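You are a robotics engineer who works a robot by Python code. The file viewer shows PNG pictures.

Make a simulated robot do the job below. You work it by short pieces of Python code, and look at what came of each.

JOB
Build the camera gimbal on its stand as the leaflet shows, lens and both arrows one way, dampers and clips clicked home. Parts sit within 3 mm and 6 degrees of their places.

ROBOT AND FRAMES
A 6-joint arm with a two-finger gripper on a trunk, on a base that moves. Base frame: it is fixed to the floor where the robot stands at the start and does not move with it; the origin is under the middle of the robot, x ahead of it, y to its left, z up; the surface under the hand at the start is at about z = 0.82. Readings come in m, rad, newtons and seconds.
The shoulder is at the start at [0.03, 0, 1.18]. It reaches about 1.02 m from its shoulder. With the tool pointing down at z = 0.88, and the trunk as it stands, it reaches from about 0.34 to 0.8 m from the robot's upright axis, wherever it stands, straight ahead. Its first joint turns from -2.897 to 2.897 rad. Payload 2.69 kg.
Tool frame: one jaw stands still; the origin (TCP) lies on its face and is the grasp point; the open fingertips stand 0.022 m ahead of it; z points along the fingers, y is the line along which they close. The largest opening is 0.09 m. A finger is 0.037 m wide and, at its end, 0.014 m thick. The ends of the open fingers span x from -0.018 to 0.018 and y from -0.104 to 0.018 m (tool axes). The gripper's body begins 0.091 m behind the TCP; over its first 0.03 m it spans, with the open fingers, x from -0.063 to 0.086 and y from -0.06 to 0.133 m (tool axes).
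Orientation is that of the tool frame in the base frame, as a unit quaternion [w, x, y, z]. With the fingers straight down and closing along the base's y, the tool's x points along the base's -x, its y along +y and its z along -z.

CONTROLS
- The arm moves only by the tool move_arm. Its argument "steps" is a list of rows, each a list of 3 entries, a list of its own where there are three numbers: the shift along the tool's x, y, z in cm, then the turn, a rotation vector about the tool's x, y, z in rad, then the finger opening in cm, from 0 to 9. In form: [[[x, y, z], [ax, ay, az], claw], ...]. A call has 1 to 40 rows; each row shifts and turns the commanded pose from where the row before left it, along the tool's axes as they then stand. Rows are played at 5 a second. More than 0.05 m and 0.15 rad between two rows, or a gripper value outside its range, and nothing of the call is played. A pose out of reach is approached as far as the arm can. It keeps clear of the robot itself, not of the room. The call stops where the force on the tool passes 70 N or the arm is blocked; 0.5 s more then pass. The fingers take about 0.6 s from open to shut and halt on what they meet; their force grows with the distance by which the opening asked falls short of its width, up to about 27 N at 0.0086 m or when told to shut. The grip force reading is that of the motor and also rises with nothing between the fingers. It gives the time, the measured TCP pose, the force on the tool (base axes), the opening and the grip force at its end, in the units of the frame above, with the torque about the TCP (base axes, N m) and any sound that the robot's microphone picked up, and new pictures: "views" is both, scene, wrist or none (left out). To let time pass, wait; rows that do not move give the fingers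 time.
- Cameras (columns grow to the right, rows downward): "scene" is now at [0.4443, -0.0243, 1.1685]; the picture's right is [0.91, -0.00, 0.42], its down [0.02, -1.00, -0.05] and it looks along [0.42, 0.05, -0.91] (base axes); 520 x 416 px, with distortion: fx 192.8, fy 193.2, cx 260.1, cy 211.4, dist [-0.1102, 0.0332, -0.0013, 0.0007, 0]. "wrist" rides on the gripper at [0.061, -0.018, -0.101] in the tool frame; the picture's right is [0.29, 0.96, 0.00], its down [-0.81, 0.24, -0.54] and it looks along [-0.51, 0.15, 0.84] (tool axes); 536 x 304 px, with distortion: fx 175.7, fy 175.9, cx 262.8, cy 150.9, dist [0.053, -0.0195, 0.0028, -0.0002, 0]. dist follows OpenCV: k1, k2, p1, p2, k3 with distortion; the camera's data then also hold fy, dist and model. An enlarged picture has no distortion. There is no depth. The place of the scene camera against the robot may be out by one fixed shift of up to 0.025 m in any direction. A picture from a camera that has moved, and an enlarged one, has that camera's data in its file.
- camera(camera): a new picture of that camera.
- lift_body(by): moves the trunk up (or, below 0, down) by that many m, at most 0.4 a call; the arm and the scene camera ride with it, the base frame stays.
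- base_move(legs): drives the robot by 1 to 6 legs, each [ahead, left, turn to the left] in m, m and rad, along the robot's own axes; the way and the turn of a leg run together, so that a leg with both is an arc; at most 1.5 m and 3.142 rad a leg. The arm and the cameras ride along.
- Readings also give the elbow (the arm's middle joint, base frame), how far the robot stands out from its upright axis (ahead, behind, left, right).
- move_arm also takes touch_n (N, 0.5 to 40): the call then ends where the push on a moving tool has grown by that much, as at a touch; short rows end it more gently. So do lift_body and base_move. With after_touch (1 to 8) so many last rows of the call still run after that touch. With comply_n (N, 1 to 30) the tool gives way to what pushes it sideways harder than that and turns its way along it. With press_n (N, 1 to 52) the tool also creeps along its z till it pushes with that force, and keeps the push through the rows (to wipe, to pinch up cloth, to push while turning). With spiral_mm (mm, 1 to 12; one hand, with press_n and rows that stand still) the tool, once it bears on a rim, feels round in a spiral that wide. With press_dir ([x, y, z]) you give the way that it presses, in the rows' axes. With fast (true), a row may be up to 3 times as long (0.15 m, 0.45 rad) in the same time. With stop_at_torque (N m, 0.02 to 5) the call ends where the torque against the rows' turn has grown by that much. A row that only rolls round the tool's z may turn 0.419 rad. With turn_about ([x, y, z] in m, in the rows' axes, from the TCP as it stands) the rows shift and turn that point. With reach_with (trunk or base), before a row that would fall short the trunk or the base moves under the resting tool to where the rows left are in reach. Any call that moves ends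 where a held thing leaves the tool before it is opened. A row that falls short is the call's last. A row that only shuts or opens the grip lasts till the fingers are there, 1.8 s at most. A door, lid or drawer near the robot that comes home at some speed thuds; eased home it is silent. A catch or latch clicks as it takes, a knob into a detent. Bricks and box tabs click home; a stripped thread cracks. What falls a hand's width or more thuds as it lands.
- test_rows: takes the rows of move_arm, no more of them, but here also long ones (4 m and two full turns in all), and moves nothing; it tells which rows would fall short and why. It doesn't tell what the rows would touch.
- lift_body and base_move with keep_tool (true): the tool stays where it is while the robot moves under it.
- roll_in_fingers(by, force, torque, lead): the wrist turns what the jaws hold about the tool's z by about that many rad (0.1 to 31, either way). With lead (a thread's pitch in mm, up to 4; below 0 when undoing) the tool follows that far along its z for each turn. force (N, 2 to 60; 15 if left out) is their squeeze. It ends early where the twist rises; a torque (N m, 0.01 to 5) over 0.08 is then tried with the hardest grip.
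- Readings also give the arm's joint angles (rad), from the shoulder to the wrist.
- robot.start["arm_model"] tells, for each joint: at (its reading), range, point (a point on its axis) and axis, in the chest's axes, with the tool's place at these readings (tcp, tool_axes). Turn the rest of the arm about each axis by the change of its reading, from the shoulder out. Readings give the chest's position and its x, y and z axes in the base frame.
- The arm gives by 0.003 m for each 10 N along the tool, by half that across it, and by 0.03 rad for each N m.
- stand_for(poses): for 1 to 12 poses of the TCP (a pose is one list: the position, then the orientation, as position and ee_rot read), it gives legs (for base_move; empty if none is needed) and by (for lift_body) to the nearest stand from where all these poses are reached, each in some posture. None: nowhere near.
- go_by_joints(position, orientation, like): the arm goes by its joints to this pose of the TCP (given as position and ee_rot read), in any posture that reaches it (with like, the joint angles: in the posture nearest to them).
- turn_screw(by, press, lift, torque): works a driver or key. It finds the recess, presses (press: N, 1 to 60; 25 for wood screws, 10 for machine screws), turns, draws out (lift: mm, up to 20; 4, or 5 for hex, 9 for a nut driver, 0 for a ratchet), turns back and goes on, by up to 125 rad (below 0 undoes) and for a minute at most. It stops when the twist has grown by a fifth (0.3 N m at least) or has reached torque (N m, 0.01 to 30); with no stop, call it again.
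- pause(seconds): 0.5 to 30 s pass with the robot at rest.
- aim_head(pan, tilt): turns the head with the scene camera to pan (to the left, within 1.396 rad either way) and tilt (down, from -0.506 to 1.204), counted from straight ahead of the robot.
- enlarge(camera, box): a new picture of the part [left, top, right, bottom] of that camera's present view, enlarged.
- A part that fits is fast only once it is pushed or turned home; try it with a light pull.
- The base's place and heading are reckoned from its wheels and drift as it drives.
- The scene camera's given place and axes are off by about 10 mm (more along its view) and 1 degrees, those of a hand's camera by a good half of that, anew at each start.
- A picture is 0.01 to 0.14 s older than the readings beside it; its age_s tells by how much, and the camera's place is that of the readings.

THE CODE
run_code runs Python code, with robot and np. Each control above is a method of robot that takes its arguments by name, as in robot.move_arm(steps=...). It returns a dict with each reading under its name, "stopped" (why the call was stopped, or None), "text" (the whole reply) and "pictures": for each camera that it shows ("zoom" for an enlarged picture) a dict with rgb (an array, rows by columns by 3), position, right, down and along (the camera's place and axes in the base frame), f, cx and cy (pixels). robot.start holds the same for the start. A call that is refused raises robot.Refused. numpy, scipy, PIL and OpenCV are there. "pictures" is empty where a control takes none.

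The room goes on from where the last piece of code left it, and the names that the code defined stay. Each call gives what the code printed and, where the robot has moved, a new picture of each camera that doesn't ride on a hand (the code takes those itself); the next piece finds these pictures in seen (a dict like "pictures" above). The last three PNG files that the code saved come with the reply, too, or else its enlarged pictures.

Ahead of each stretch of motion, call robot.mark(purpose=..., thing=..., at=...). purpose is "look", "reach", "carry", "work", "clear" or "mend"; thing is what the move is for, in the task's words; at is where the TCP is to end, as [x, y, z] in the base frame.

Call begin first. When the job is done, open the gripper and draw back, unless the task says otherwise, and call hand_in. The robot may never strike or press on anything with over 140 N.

Request:
begin()

```text
The code runs in /workdir/runs/start0.
time: 0.0
position: [0.3907, -0.1462, 1.1224]
ee_rot: [-0.001, 0.0, 1.0, 0.0]
force: [0.0, 0.4, 1.1]
torque: [0.01, -0.03, -0.02]
gripper_width: 0.0902
grip_force: 0.0
joint angles: [0.386, 0.098, 0.0, 2.194, 0.0, 0.848, -0.386]
elbow: [0.1057, -0.0317, 1.5781]
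trunk travel left (down, up): [-0.248, 0.292]
robot x, y, heading: [0.0014, -0.0012, 0.001]
stands out: [0.466, 0.27, 0.27, 0.27]
chest position: [0.0015, -0.0007, 1.1792]
chest axes: [[1.0, 0.0, -0.0019], [0.0, 1.0, 0.0006], [0.0019, -0.0006, 1.0]]
head pan, tilt: [-0.435, -0.052]
at 0 s; pictures: scene
```

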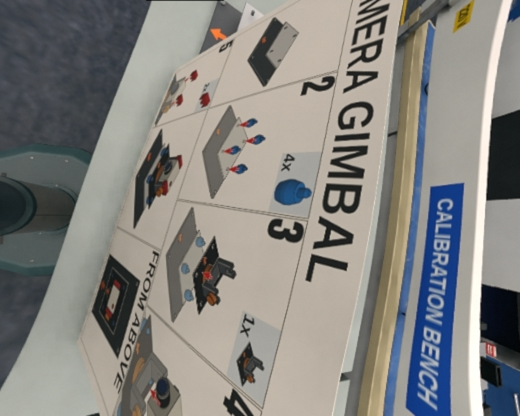

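```python
import json
from PIL import Image
s=robot.start
for k,v in s.items():
    if k not in('pictures',): print(k, v)
for k,p in s['pictures'].items():
    print(k,{a:b for a,b in p.items() if a!='rgb'})
r=robot.camera(camera='wrist')
print(r['text'])
p=r['pictures']['wrist']
print({a:b for a,b in p.items() if a!='rgb'})
Image.fromarray(p['rgb']).resize((1608,912),Image.LANCZOS).save('w.png')
r=robot.camera(camera='scene')
p=r['pictures']['scene']
Image.fromarray(p['rgb']).resize((1560,1248),Image.LANCZOS).save('s.png')
```

```text
stopped None
text time: 0.0
position: [0.3907, -0.1462, 1.1224]
ee_rot: [-0.001, 0.0, 1.0, 0.0]
force: [0.0, 0.4, 1.1]
torque: [0.01, -0.03, -0.02]
gripper_width: 0.0902
grip_force: 0.0
joint angles: [0.386, 0.098, 0.0, 2.194, 0.0, 0.848, -0.386]
elbow: [0.1057, -0.0317, 1.5781]
trunk travel left (down, up): [-0.248, 0.292]
robot x, y, heading: [0.0014, -0.0012, 0.001]
stands out: [0.466, 0.27, 0.27, 0.27]
chest position: [0.0015, -0.0007, 1.1792]
chest axes: [[1.0, 0.0, -0.0019], [0.0, 1.0, 0.0006], [0.0019, -0.0006, 1.0]]
head pan, tilt: [-0.435, -0.052]
time 0.0
position [0.3907, -0.1462, 1.1224]
ee_rot [-0.001, 0.0, 1.0, 0.0]
force [0.0, 0.4, 1.1]
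torque [0.01, -0.03, -0.02]
gripper_width 0.0902
grip_force 0.0
joint angles [0.386, 0.098, 0.0, 2.194, 0.0, 0.848, -0.386]
elbow [0.1057, -0.0317, 1.5781]
trunk travel left (down, up) [-0.248, 0.292]
robot x, y, heading [0.0014, -0.0012, 0.001]
stands out [0.466, 0.27, 0.27, 0.27]
chest position [0.0015, -0.0007, 1.1792]
chest axes [[1.0, 0.0, -0.0019], [0.0, 1.0, 0.0006], [0.0019, -0.0006, 1.0]]
head pan, tilt [-0.435, -0.052]
arm_model {'at': [0.38554, 0.09791, 0.0, 2.19475, 0.00017, 0.84806, -0.38572], 'range': [[-2.86234, 2.86234], [-1.46608, 2.05949], [0.0, 0.0], [0.03491, 2.56563], [-2.86234, 2.86234], [-2.00713, 2.00713], [-3.00197, 3.00197]], 'point': [[0.0281, 0.0006, -0.1724], [0.0278, 0.0007, 0.0007], [0.0386, -0.0037, 0.1218], [0.1003, -0.0288, 0.4007], [0.2079, -0.0724, 0.3514], [0.3853, -0.1444, 0.1835], [0.3855, -0.1444, 0.1135]], 'axis': [[0.0019, -0.0006, -1.0], [0.376, 0.9266, 0.0001], [0.0, 0.0, 0.0], [0.376, 0.9266, 0.0001], [0.6967, -0.2826, -0.6593], [0.3762, 0.9265, 0.0003], [0.0027, -0.0007, -1.0]], 'slides': [False, False, False, False, False, False, False], 'tcp': [0.3859, -0.1446, -0.0545], 'tool_axes': [[-1.0, -0.0001, -0.0027], [-0.0001, 1.0, -0.0007], [0.0027, -0.0007, -1.0]]}
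scene {'position': array([ 0.4443, -0.0243,  1.1685]), 'right': array([ 9.073e-01, -1.000e-04,  4.205e-01]), 'down': array([ 0.0219, -0.9986, -0.0475]), 'along': array([ 0.42  ,  0.0523, -0.906 ]), 'f': 192.8, 'cx': 260.1, 'cy': 211.4, 'fy': 193.2, 'dist': array([-0.1102,  0.0332, -0.0013,  0.0007,  0.    ]), 'model': 'radial', 'age_s': 0.035}
wrist {'position': array([ 0.3289, -0.1646,  1.2234]), 'right': array([-2.87e-01,  9.58e-01,  2.00e-04]), 'down': array([0.8089, 0.2422, 0.5357]), 'along': array([ 0.5131,  0.1538, -0.8444]), 'f': 175.7, 'cx': 262.8, 'cy': 150.9, 'fy': 175.9, 'dist': array([ 0.053 , -0.0195,  0.0028, -0.0002,  0.    ]), 'model': 'radial', 'age_s': 0.028}
taken
{'position': array([ 0.3289, -0.1646,  1.2234]), 'right': array([-2.87e-01,  9.58e-01,  2.00e-04]), 'down': array([0.8089, 0.2422, 0.5357]), 'along': array([ 0.5131,  0.1538, -0.8444]), 'f': 175.7, 'cx': 262.8, 'cy': 150.9, 'fy': 175.9, 'dist': array([ 0.053 , -0.0195,  0.0028, -0.0002,  0.    ]), 'model': 'radial', 'age_s': 0.028}
at 0 s; pictures: w.png, s.png
```

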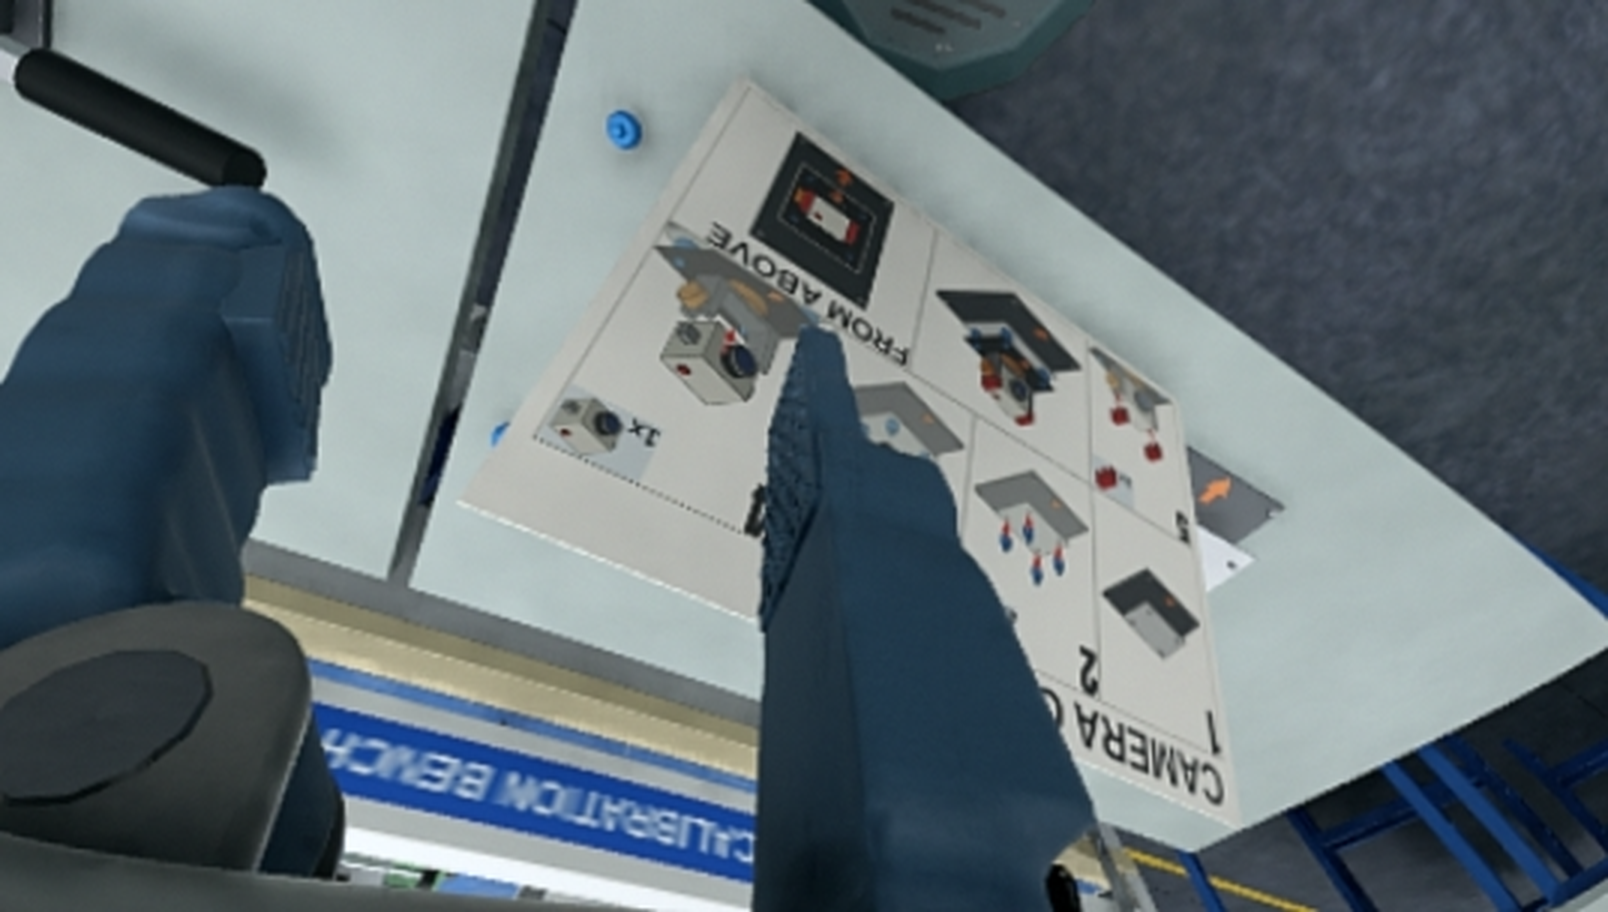

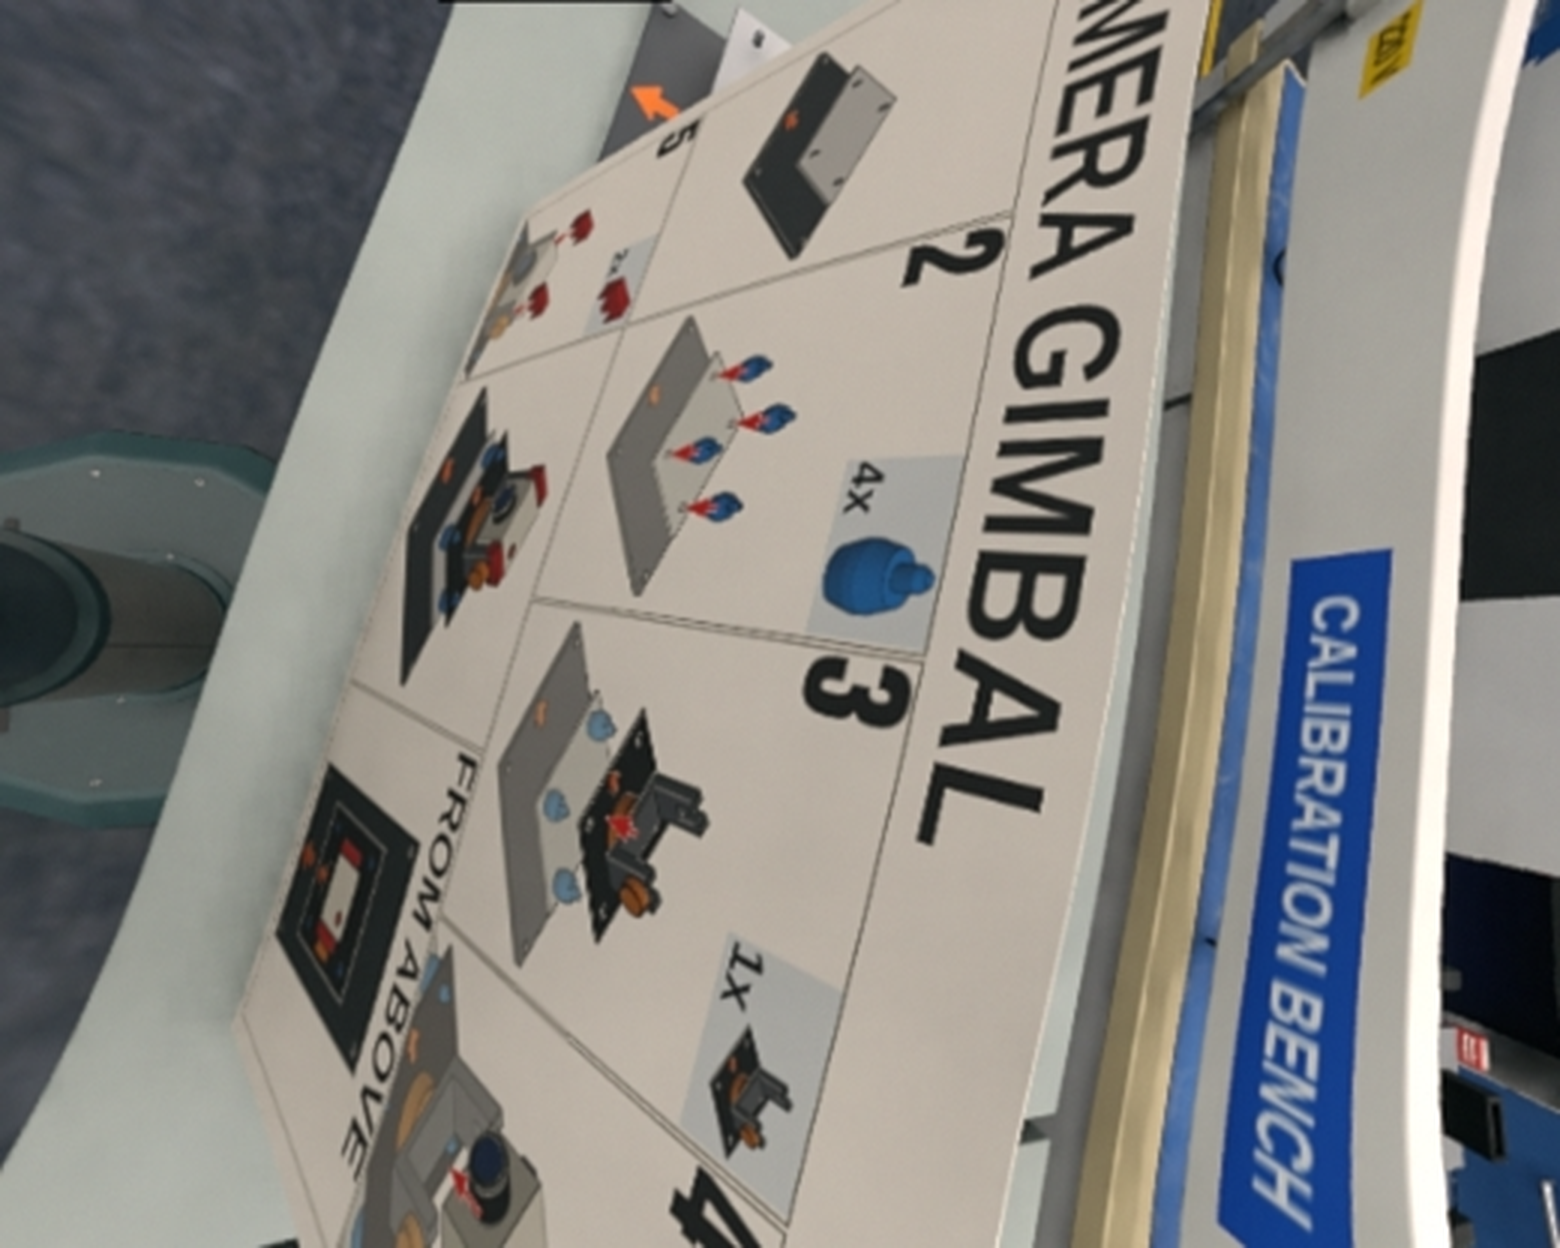

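```python
import cv2
def zoom(cam,box,name=None,rot=0,scale=None):
    r=robot.enlarge(camera=cam,box=[int(b) for b in box])
    p=r['pictures']['zoom']
    im=Image.fromarray(p['rgb'])
    if name:
        if rot: im=im.rotate(rot,expand=True)
        if scale: im=im.resize((int(im.width*scale),int(im.height*scale)),Image.LANCZOS)
        im.save(name)
    return p
S0=robot.camera(camera='scene')['pictures']['scene']; W0=robot.camera(camera='wrist')['pictures']['wrist']
p=zoom('scene',[230,0,330,100],'a.png',90,1.5); print(p['rgb'].shape,{a:b for a,b in p.items() if a!='rgb'})
p=zoom('scene',[190,95,320,225],'b.png',90,1.5)
p=zoom('scene',[145,200,265,330],'c.png',90,1.5)
```

```text
(417, 520, 3) {'position': array([ 0.4443, -0.0243,  1.1685]), 'right': array([ 9.073e-01, -1.000e-04,  4.205e-01]), 'down': array([ 0.0219, -0.9986, -0.0475]), 'along': array([ 0.42  ,  0.0523, -0.906 ]), 'f': 694.9, 'cx': 182.1, 'cy': 831.9, 'age_s': 0.035}
at 0 s; pictures: a.png, b.png, c.png
```

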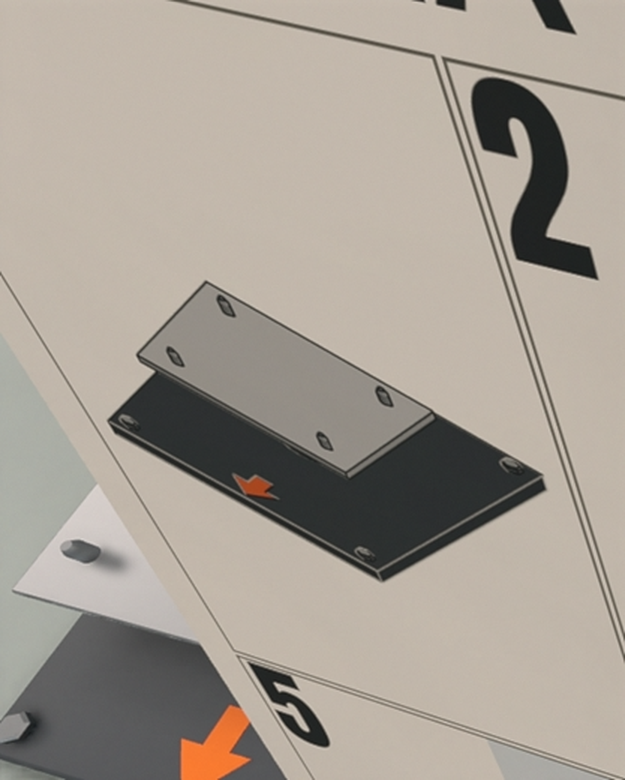

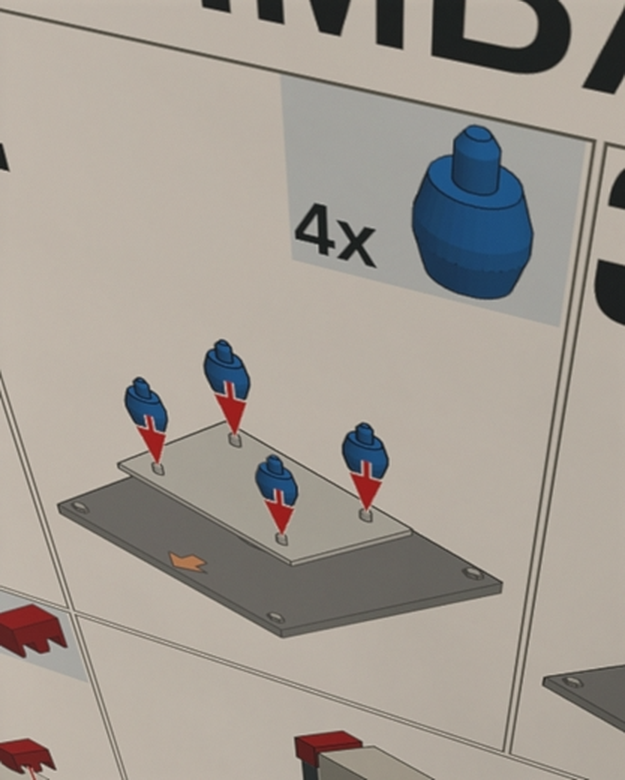

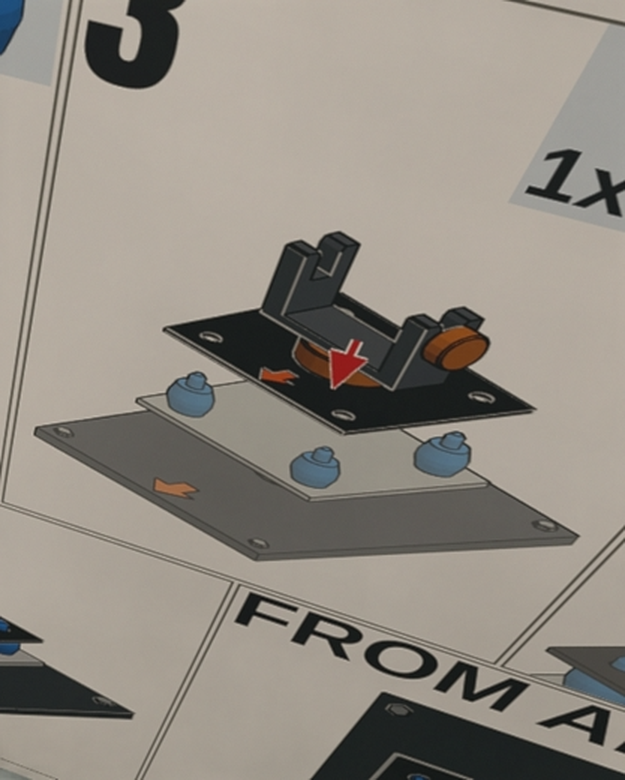

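```python
p=zoom('scene',[145,50,225,130],'a.png',90,1.8)
p=zoom('scene',[110,125,210,230],'b.png',90,1.8)
p=zoom('scene',[75,250,165,360],'c.png',90,1.8)
```

```text
at 0 s; pictures: a.png, b.png, c.png
```

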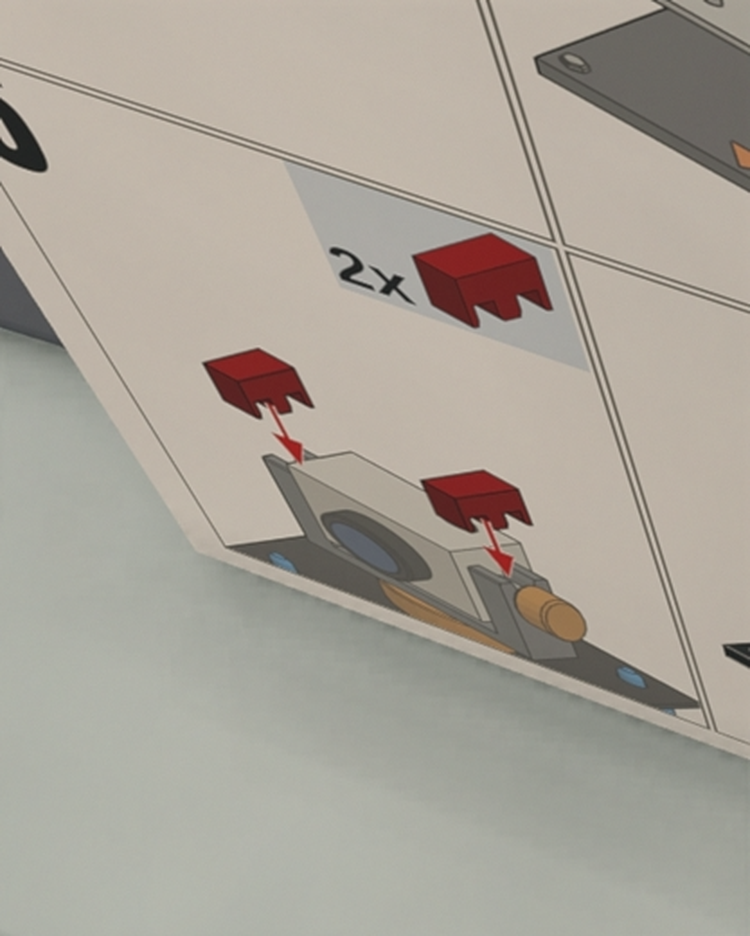

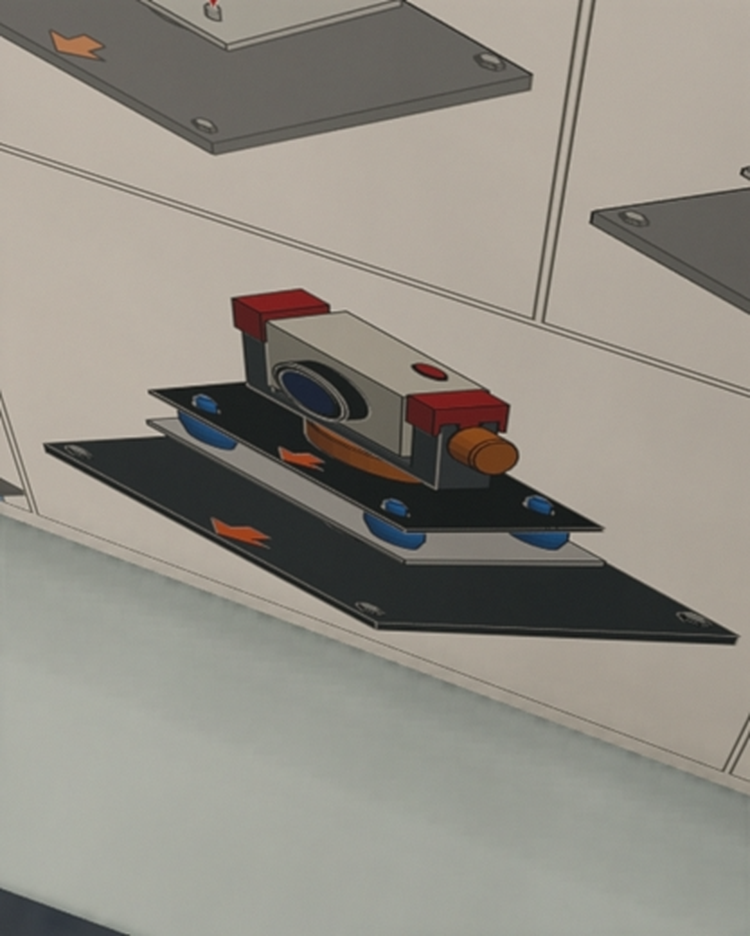

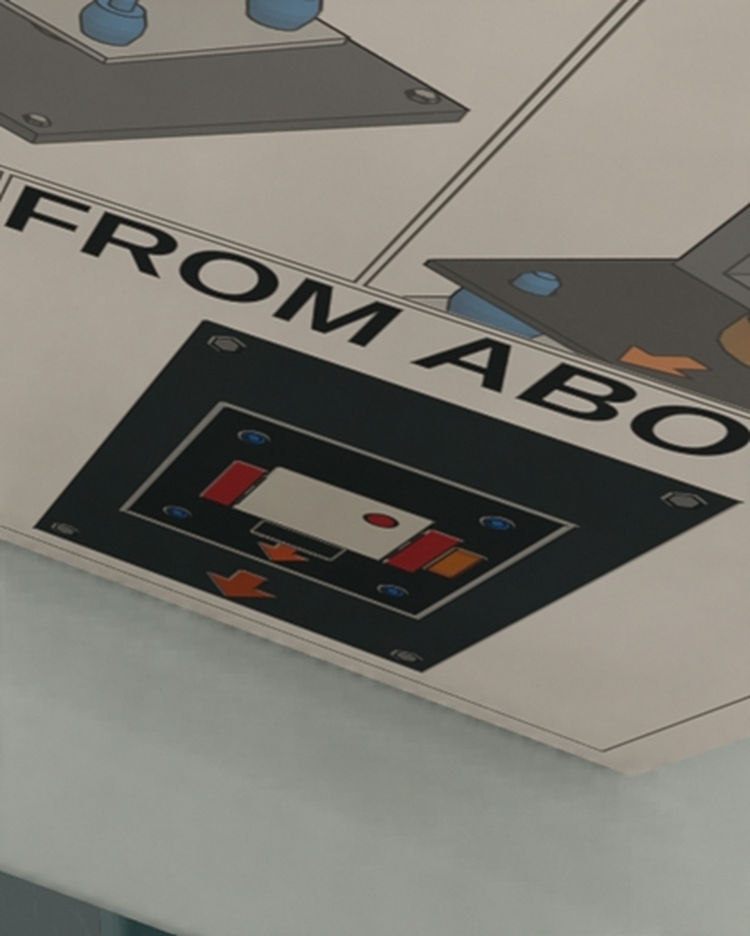

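```python
p=zoom('wrist',[170,70,290,165],'a.png',180,2)
p=zoom('wrist',[240,35,310,105],'b.png',180,2)
p=zoom('wrist',[300,85,410,175],'c.png',180,2)
```

```text
at 0 s; pictures: a.png, b.png, c.png
```

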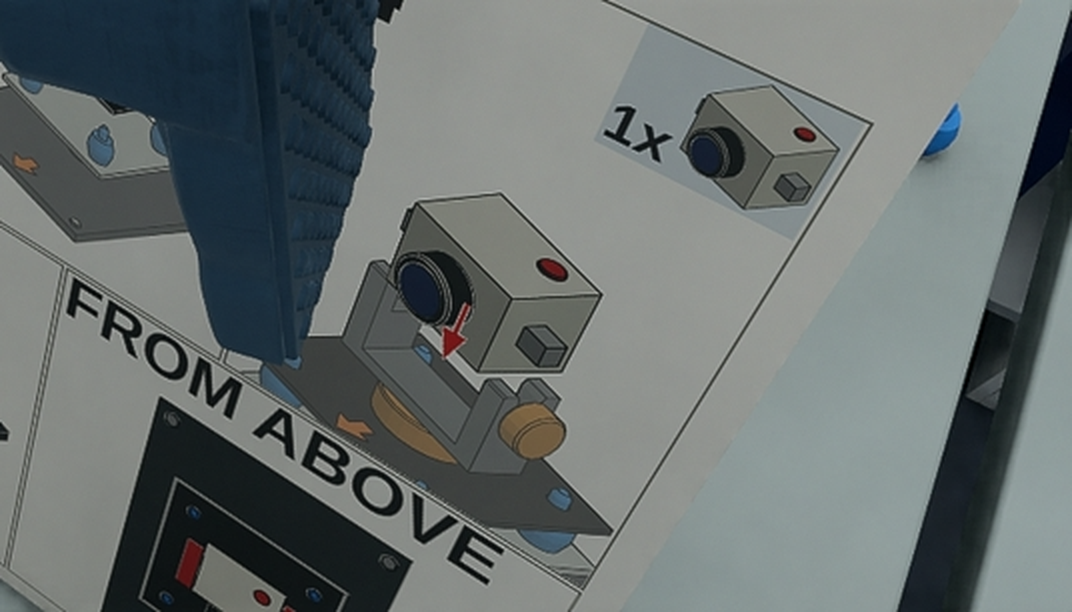

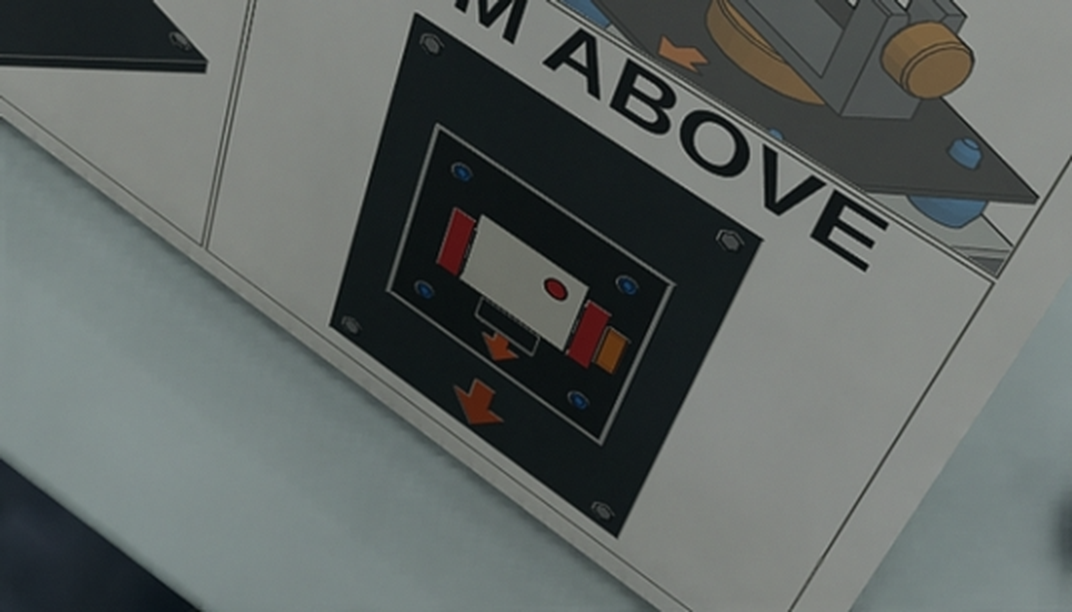

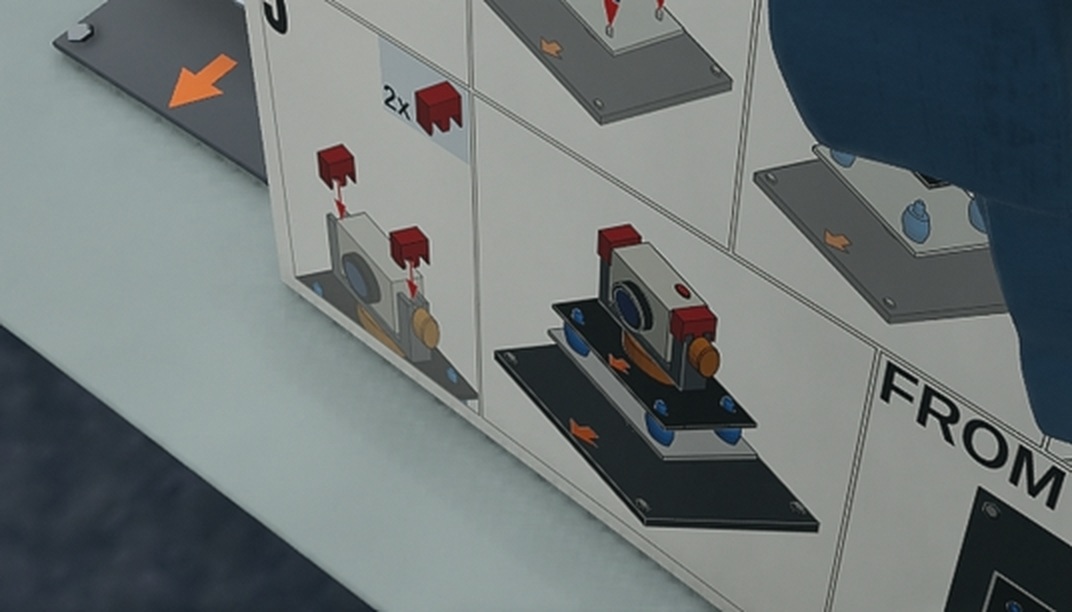

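```python
from scipy.spatial.transform import Rotation as Rot
from scipy.optimize import least_squares
np.set_printoptions(precision=4,suppress=True,linewidth=150)
def ray(p,u,v):
    f=p['f']; fy=p.get('fy',f)
    if 'dist' in p and p['dist'] is not None:
        K=np.array([[f,0,p['cx']],[0,fy,p['cy']],[0,0,1.]])
        x,y=cv2.undistortPointsIter(np.array([[[u,v]]],float),K,np.array(p['dist'],float),None,None,(cv2.TERM_CRITERIA_COUNT|cv2.TERM_CRITERIA_EPS,100,1e-9))[0,0]
    else:
        x=(u-p['cx'])/f;y=(v-p['cy'])/fy
    d=np.array(p['right'])*x+np.array(p['down'])*y+np.array(p['along'])
    return np.array(p['position'],float),d/np.linalg.norm(d)
def onz(p,u,v,z):
    o,d=ray(p,u,v); return o+d*(z-o[2])/d[2]
def tri(rays):
    A=np.zeros((3,3));b=np.zeros(3)
    for o,d in rays:
        M=np.eye(3)-np.outer(d,d);A+=M;b+=M@o
    X=np.linalg.solve(A,b)
    return X,[float(np.linalg.norm(np.cross(X-o,d))) for o,d in rays]
def proj(p,X):
    X=np.atleast_2d(np.array(X,float))-np.array(p['position'])
    c=np.stack([X@np.array(p['right']),X@np.array(p['down']),X@np.array(p['along'])],1)
    x=c[:,0]/c[:,2];y=c[:,1]/c[:,2]
    if 'dist' in p:
        k1,k2,p1,p2,k3=p['dist'];r2=x*x+y*y;k=1+k1*r2+k2*r2*r2+k3*r2**3
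        x,y=x*k+2*p1*x*y+p2*(r2+2*x*x),y*k+p1*(r2+2*y*y)+2*p2*x*y
    return np.stack([p['f']*x+p['cx'],p.get('fy',p['f'])*y+p['cy']],1)
def t2(s,w): return tri([ray(S0,s[0]/3,s[1]/3),ray(W0,w[0]/3,w[1]/3)])
print('leaf bottom right',t2((232,1025),(741,72)))
print('leaf bottom left',t2((524,212),(1178,396)))
print('2',t2((955,255),(1088,670)))
print('arrow tip',t2((630,87),(1229,479)))
print('pin',t2((758,40),(1232,565)))
print('plate corner',t2((738,9),(1254,562)))
print('panel1 corner',t2((897,98),(1166,659)))
for n,(u,v) in dict(damper=(622,130),d2=(500,435),edge1=(810,0),edge2=(1600,620),back=(1240,825),back2=(410,590),gap=(575,0),handle=(250,170),handle2=(30,70)).items():
    print(n,onz(W0,u/3,v/3,0.82))
for n,(u,v) in dict(e1=(455,0),e2=(0,1180),e3=(230,600)).items():
    print(n,onz(S0,u/3,v/3,0.82))
```

```text
leaf bottom right (array([ 0.3166, -0.1976,  0.8242]), [0.0007537742957445441, 0.0007537742957445009])
leaf bottom left (array([0.4388, 0.2772, 0.7585]), [0.014612122082106849, 0.014612122082106922])
2 (array([0.7179, 0.276 , 0.8691]), [0.006195875906190522, 0.006195875906190616])
arrow tip (array([0.4998, 0.366 , 0.7886]), [0.01910196715931475, 0.019101967159314885])
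pin (array([0.5788, 0.4034, 0.8251]), [0.019387488296213104, 0.019387488296212948])
plate corner (array([0.5533, 0.3829, 0.8522]), [0.018962676023479508, 0.018962676023479563])
panel1 corner (array([0.6411, 0.309 , 0.9079]), [0.014245658302617795, 0.014245658302618073])
damper [ 0.3686 -0.2646  0.82  ]
d2 [ 0.6284 -0.3383  0.82  ]
edge1 [ 0.2733 -0.1681  0.82  ]
edge2 [0.5217 0.8309 0.82  ]
back [1.018  0.7629 0.82  ]
back2 [ 0.851  -0.4239  0.82  ]
gap [ 0.3128 -0.2977  0.82  ]
handle [ 0.4633 -0.4945  0.82  ]
handle2 [ 0.4379 -0.6206  0.82  ]
e1 [0.3918 0.368  0.82  ]
e2 [ 0.2557 -0.2344  0.82  ]
e3 [0.3084 0.0056 0.82  ]
at 0 s; pictures: none, as the robot has not moved
```

```python
cs=np.array([(741,72),(1178,396),(1240,825),(458,503)])/3
def rect(q):
    x,y,yaw,w,h,t=q
    a=np.array([x,y,0.822]);e=np.array([-np.sin(yaw),np.cos(yaw),0]);n=np.array([np.cos(yaw)*np.cos(t),np.sin(yaw)*np.cos(t),np.sin(t)])
    return np.array([a,a+w*e,a+w*e+h*n,a+h*n])
f=least_squares(lambda q:(proj(W0,rect(q))-cs).ravel(),[0.32,-0.2,-0.2,0.45,0.3,0.5])
print(f.x,f.fun);print(rect(f.x));print(proj(S0,rect(f.x))*3)
LEAF=rect(f.x)
p=zoom('wrist',[0,0,200,114],'a.png',180,2)
p=zoom('wrist',[370,120,536,304],'b.png',180,2)
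p=zoom('wrist',[190,28,226,58],'c.png',180,2)
```

```text
[ 0.3177 -0.1985 -0.263   0.4137  0.3011  1.0418] [-0.222   0.3461  0.3306 -0.4548 -0.2206  0.5118  0.1099 -0.3258]
[[ 0.3177 -0.1985  0.822 ]
 [ 0.4253  0.2009  0.822 ]
 [ 0.572   0.1614  1.082 ]
 [ 0.4645 -0.238   1.082 ]]
[[ 238.9681 1024.1551]
 [ 501.5756  275.3403]
 [1077.6491  -34.8257]
 [ 454.6576 4607.5942]]
at 0 s; pictures: a.png, b.png, c.png
```

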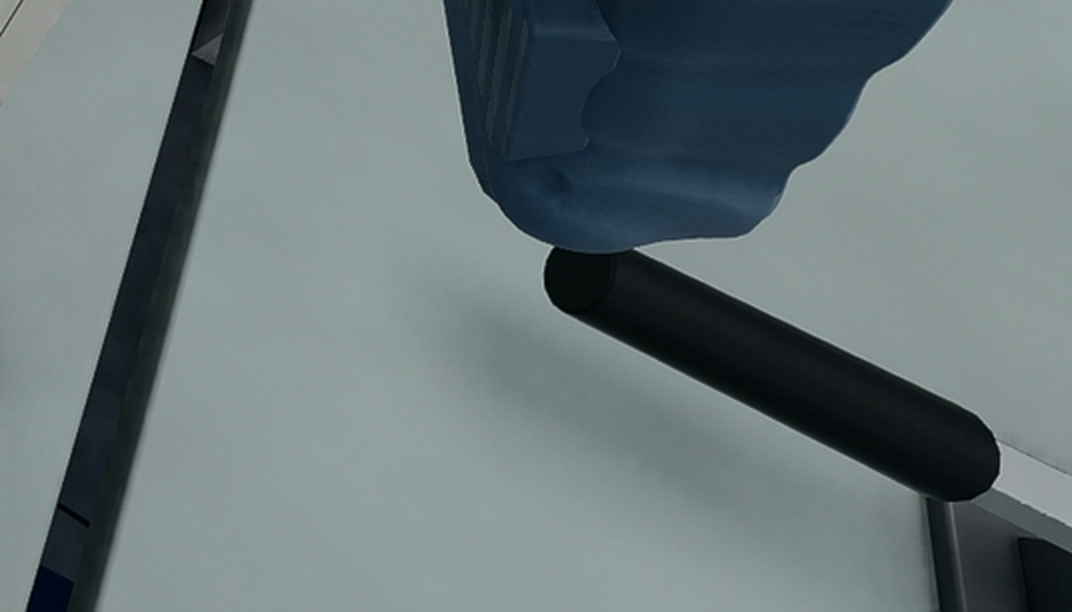

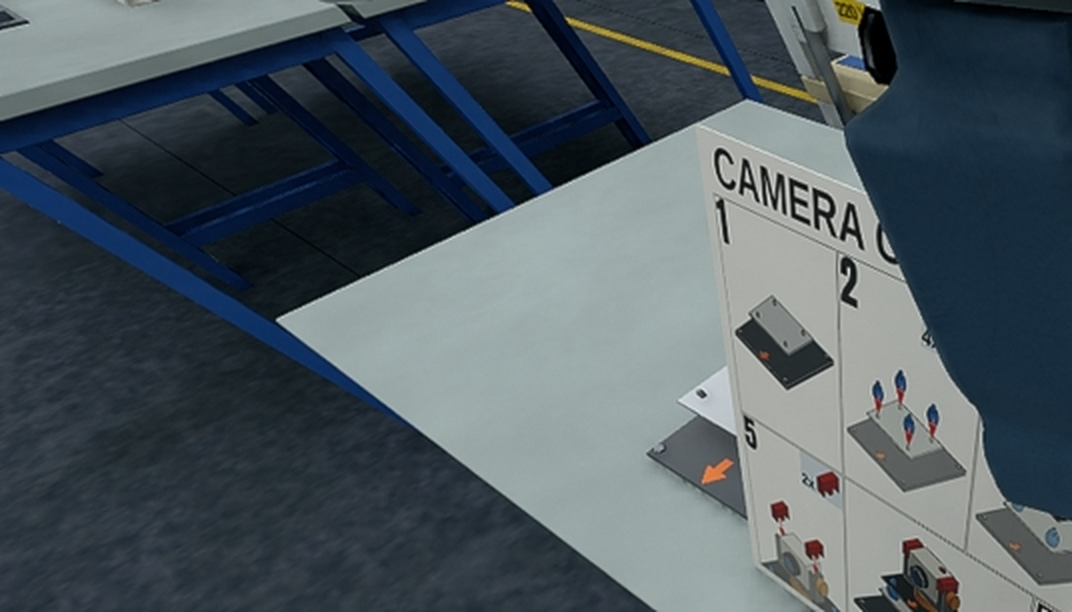

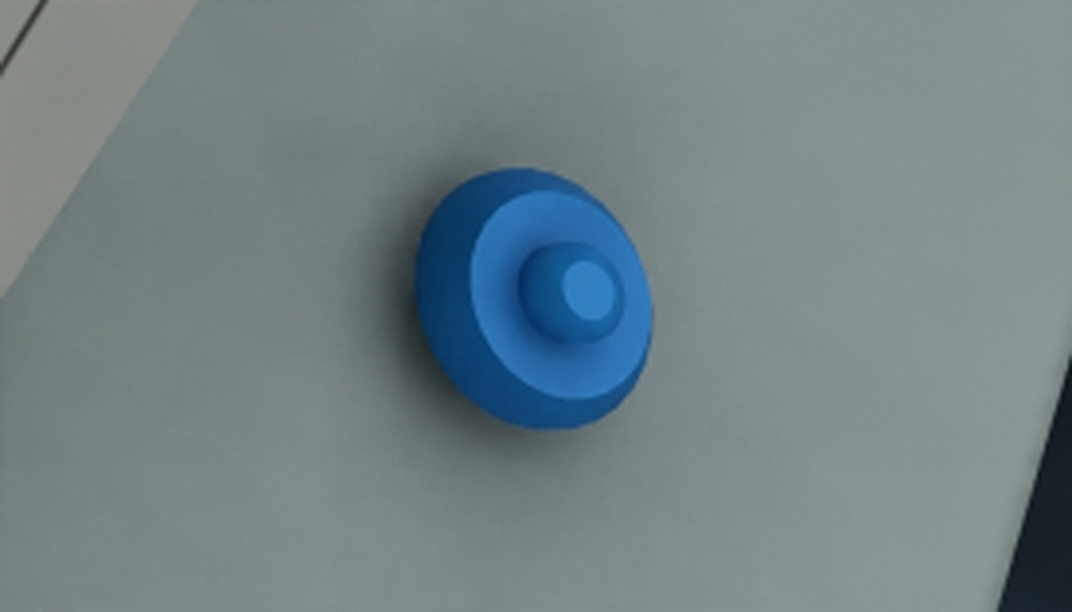

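```python
robot.mark(purpose='look',thing='the gimbal parts behind the leaflet',at=[0.39,-0.146,1.342])
r=robot.lift_body(by=0.22)
print(r['text'])
S1=robot.camera(camera='scene')['pictures']['scene']; W1=robot.camera(camera='wrist')['pictures']['wrist']
print({a:b for a,b in S1.items() if a!='rgb'})
def show(p,name,k=3,rot=0):
    im=Image.fromarray(p['rgb']); im=im.resize((im.width*k,im.height*k),Image.LANCZOS)
    if rot: im=im.rotate(rot,expand=True)
    im.save(name)
show(S1,'s.png');show(W1,'w.png')
```

```text
time: 3.3
position: [0.3909, -0.146, 1.3408]
ee_rot: [-0.001, 0.0, 1.0, 0.001]
force: [-0.3, -0.5, 0.1]
torque: [0.0, -0.01, 0.0]
gripper_width: 0.0902
grip_force: 0.0
joint angles: [0.386, 0.099, 0.0, 2.194, 0.0, 0.848, -0.386]
elbow: [0.1034, -0.0287, 1.7995]
trunk travel left (down, up): [-0.468, 0.072]
robot x, y, heading: [0.0014, -0.0012, 0.001]
stands out: [0.466, 0.27, 0.27, 0.27]
chest position: [0.0031, -0.0005, 1.3983]
chest axes: [[1.0, 0.0, -0.002], [0.0, 1.0, 0.0006], [0.002, -0.0006, 1.0]]
head pan, tilt: [-0.435, -0.052]
{'position': array([ 0.4448, -0.0243,  1.3876]), 'right': array([ 0.9078, -0.0003,  0.4194]), 'down': array([ 0.0219, -0.9986, -0.0482]), 'along': array([ 0.4188,  0.0529, -0.9065]), 'f': 192.8, 'cx': 260.1, 'cy': 211.4, 'fy': 193.2, 'dist': array([-0.1102,  0.0332, -0.0013,  0.0007,  0.    ]), 'model': 'radial', 'age_s': 0.032}
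at 3 s; pictures: scene, s.png, w.png
```

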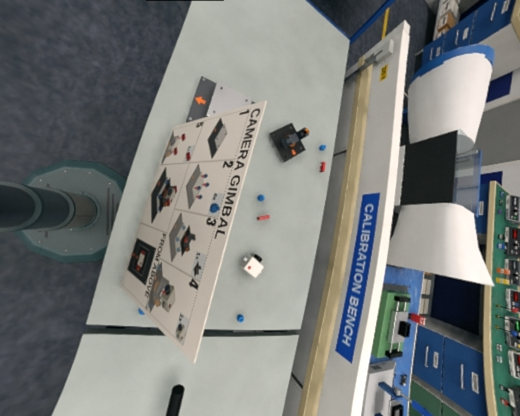

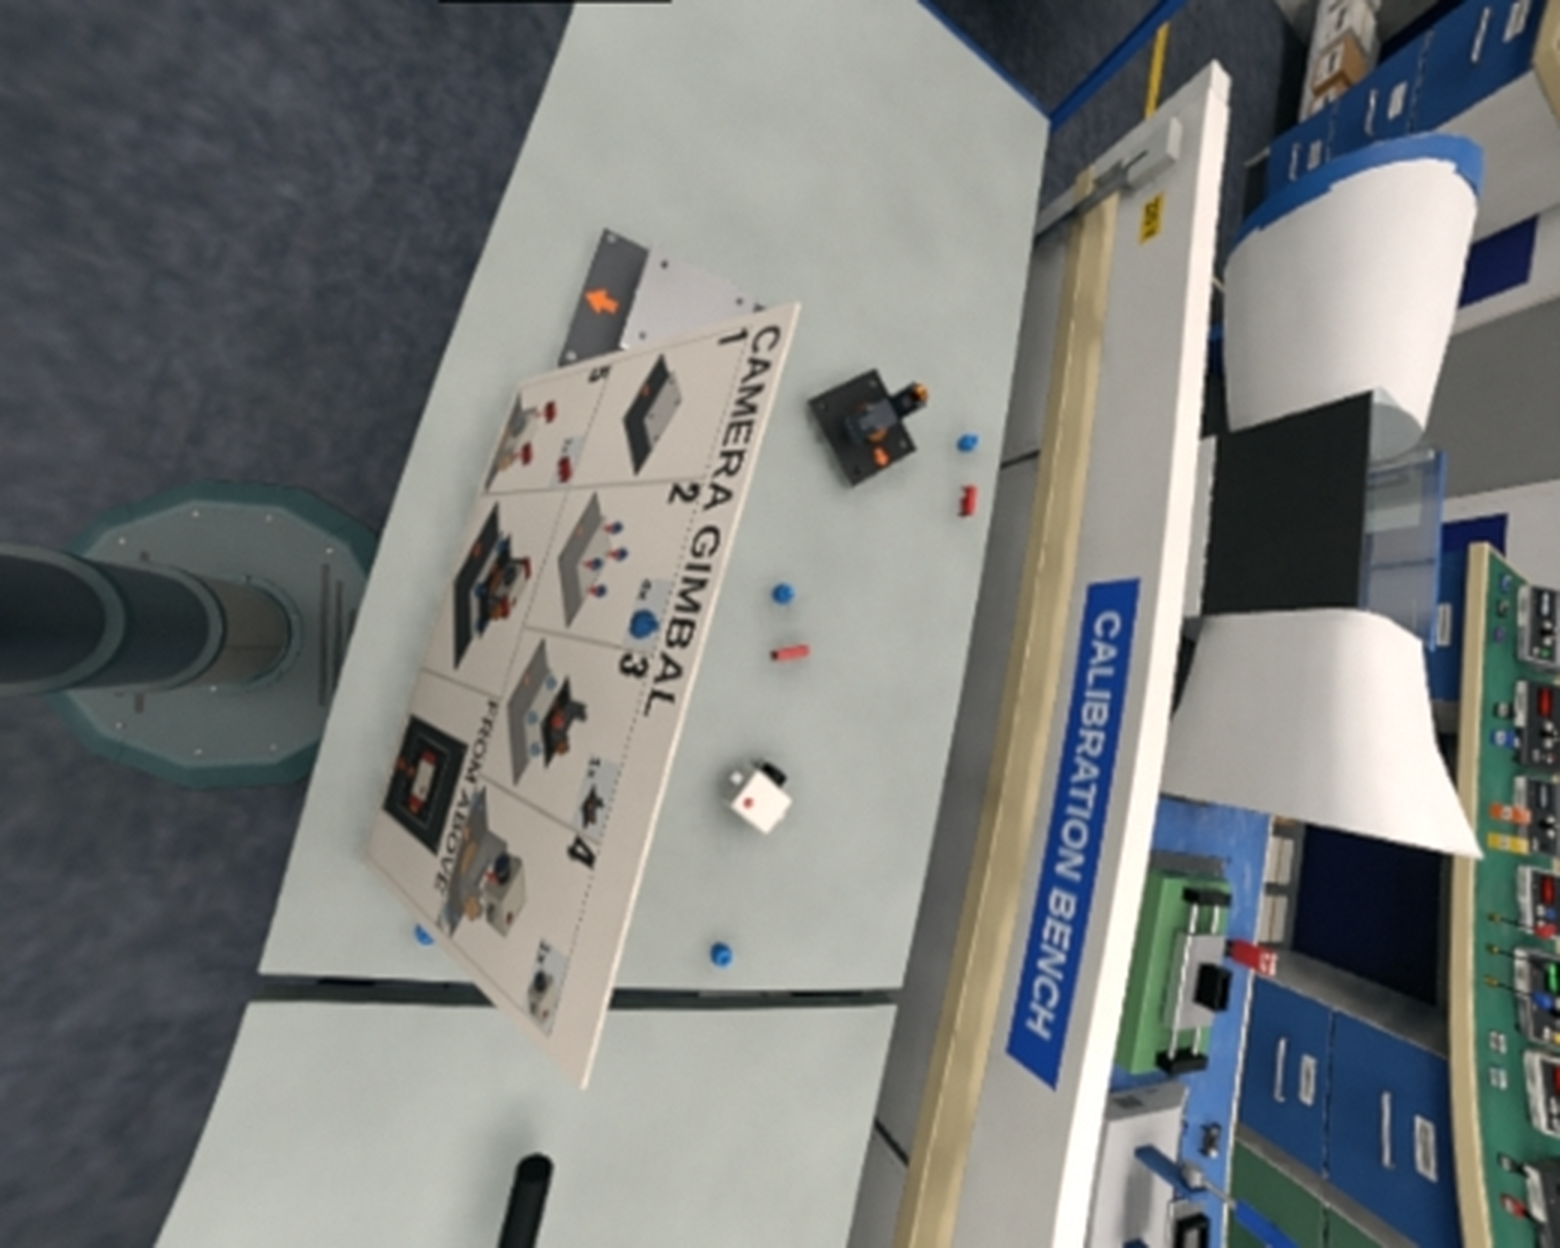

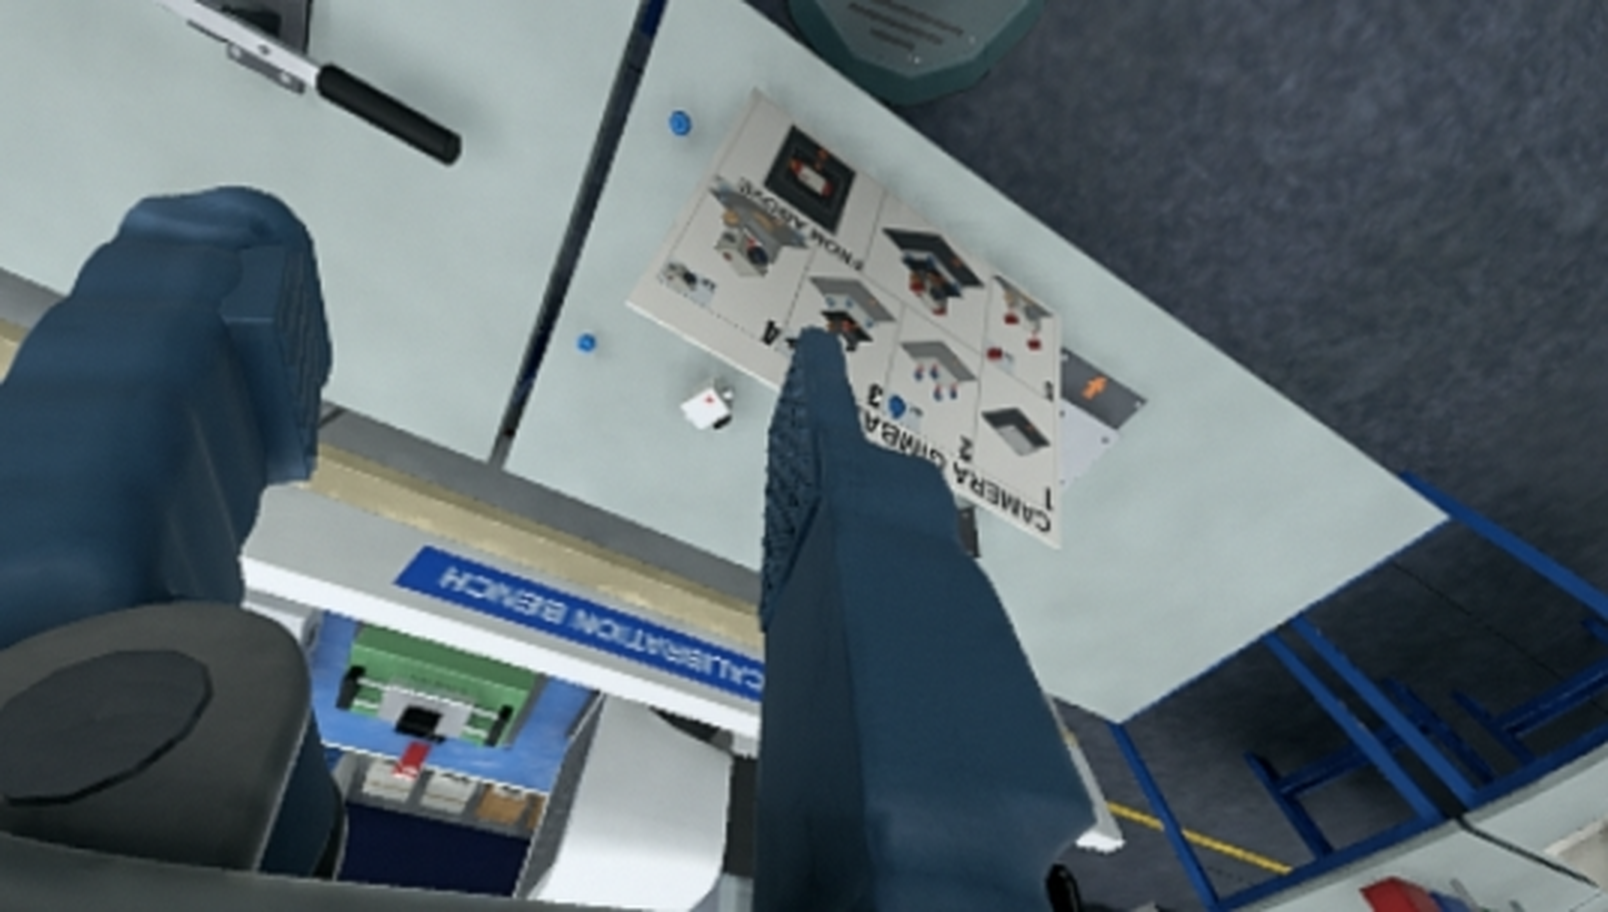

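```python
px=dict(dA=(424,936),dB=(721,954),dC=(783,593),dD=(967,442),clip1=(790,653),clip2=(967,501),cam=(760,798),yoke=(865,428),arrow=(600,300))
for n,(u,v) in px.items(): print(n,onz(S1,u/3,v/3,0.835))
for n,(u,v) in dict(dA=(680,123),dB=(587,343),cam=(707,405),arrow=(1096,386)).items(): print('w',n,onz(W1,u/3,v/3,0.835))
Z1={}
Z1['stand']=zoom('scene',[180,65,267,135],'a.png',0,2)
Z1['yoke']=zoom('scene',[255,110,342,180],'b.png',0,2)
Z1['cam']=zoom('scene',[200,185,320,285],'c.png',0,2)
for nm,a,b in [('BR',(741,72),(755,87)),('BL',(1178,396),(1062,318)),('TL',(1240,825),(1061,548)),('TR',(458,503),(626,301)),('dA',(622,130),(680,123)),('pin',(1232,565),(1106,438)),('arrow',(1216,491),(1096,386))]:
    print(nm,tri([ray(W0,a[0]/3,a[1]/3),ray(W1,b[0]/3,b[1]/3)]))
```

```text
dA [ 0.3679 -0.2548  0.835 ]
dB [ 0.6337 -0.3171  0.835 ]
dC [0.7033 0.0517 0.835 ]
dD [0.9672 0.263  0.835 ]
clip1 [ 0.7114 -0.0117  0.835 ]
clip2 [0.9636 0.1841 0.835 ]
cam [ 0.6769 -0.1615  0.835 ]
yoke [0.8095 0.2519 0.835 ]
arrow [0.5045 0.3321 0.835 ]
w dA [ 0.3663 -0.2619  0.835 ]
w dB [ 0.6169 -0.3281  0.835 ]
w cam [ 0.6569 -0.1746  0.835 ]
w arrow [0.4921 0.2843 0.835 ]
BR (array([ 0.3157, -0.2046,  0.7498]), [0.0007564677764195092, 0.0007564677764195735])
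BL (array([0.4311, 0.2126, 0.8089]), [0.0014334974224633442, 0.001433497422463275])
TL (array([0.5745, 0.1658, 1.0797]), [8.827923866975299e-05, 8.82792386695758e-05])
TR (array([ 0.4616, -0.2378,  1.0849]), [0.001271585031429379, 0.001271585031429308])
dA (array([ 0.3672, -0.2627,  0.8287]), [0.0005686677609704993, 0.0005686677609704556])
pin (array([0.5414, 0.3104, 0.8704]), [0.0009856807122474384, 0.0009856807122474273])
arrow (array([0.494 , 0.2866, 0.8314]), [0.0010127992061572829, 0.0010127992061574125])
at 3 s; pictures: a.png, b.png, c.png
```

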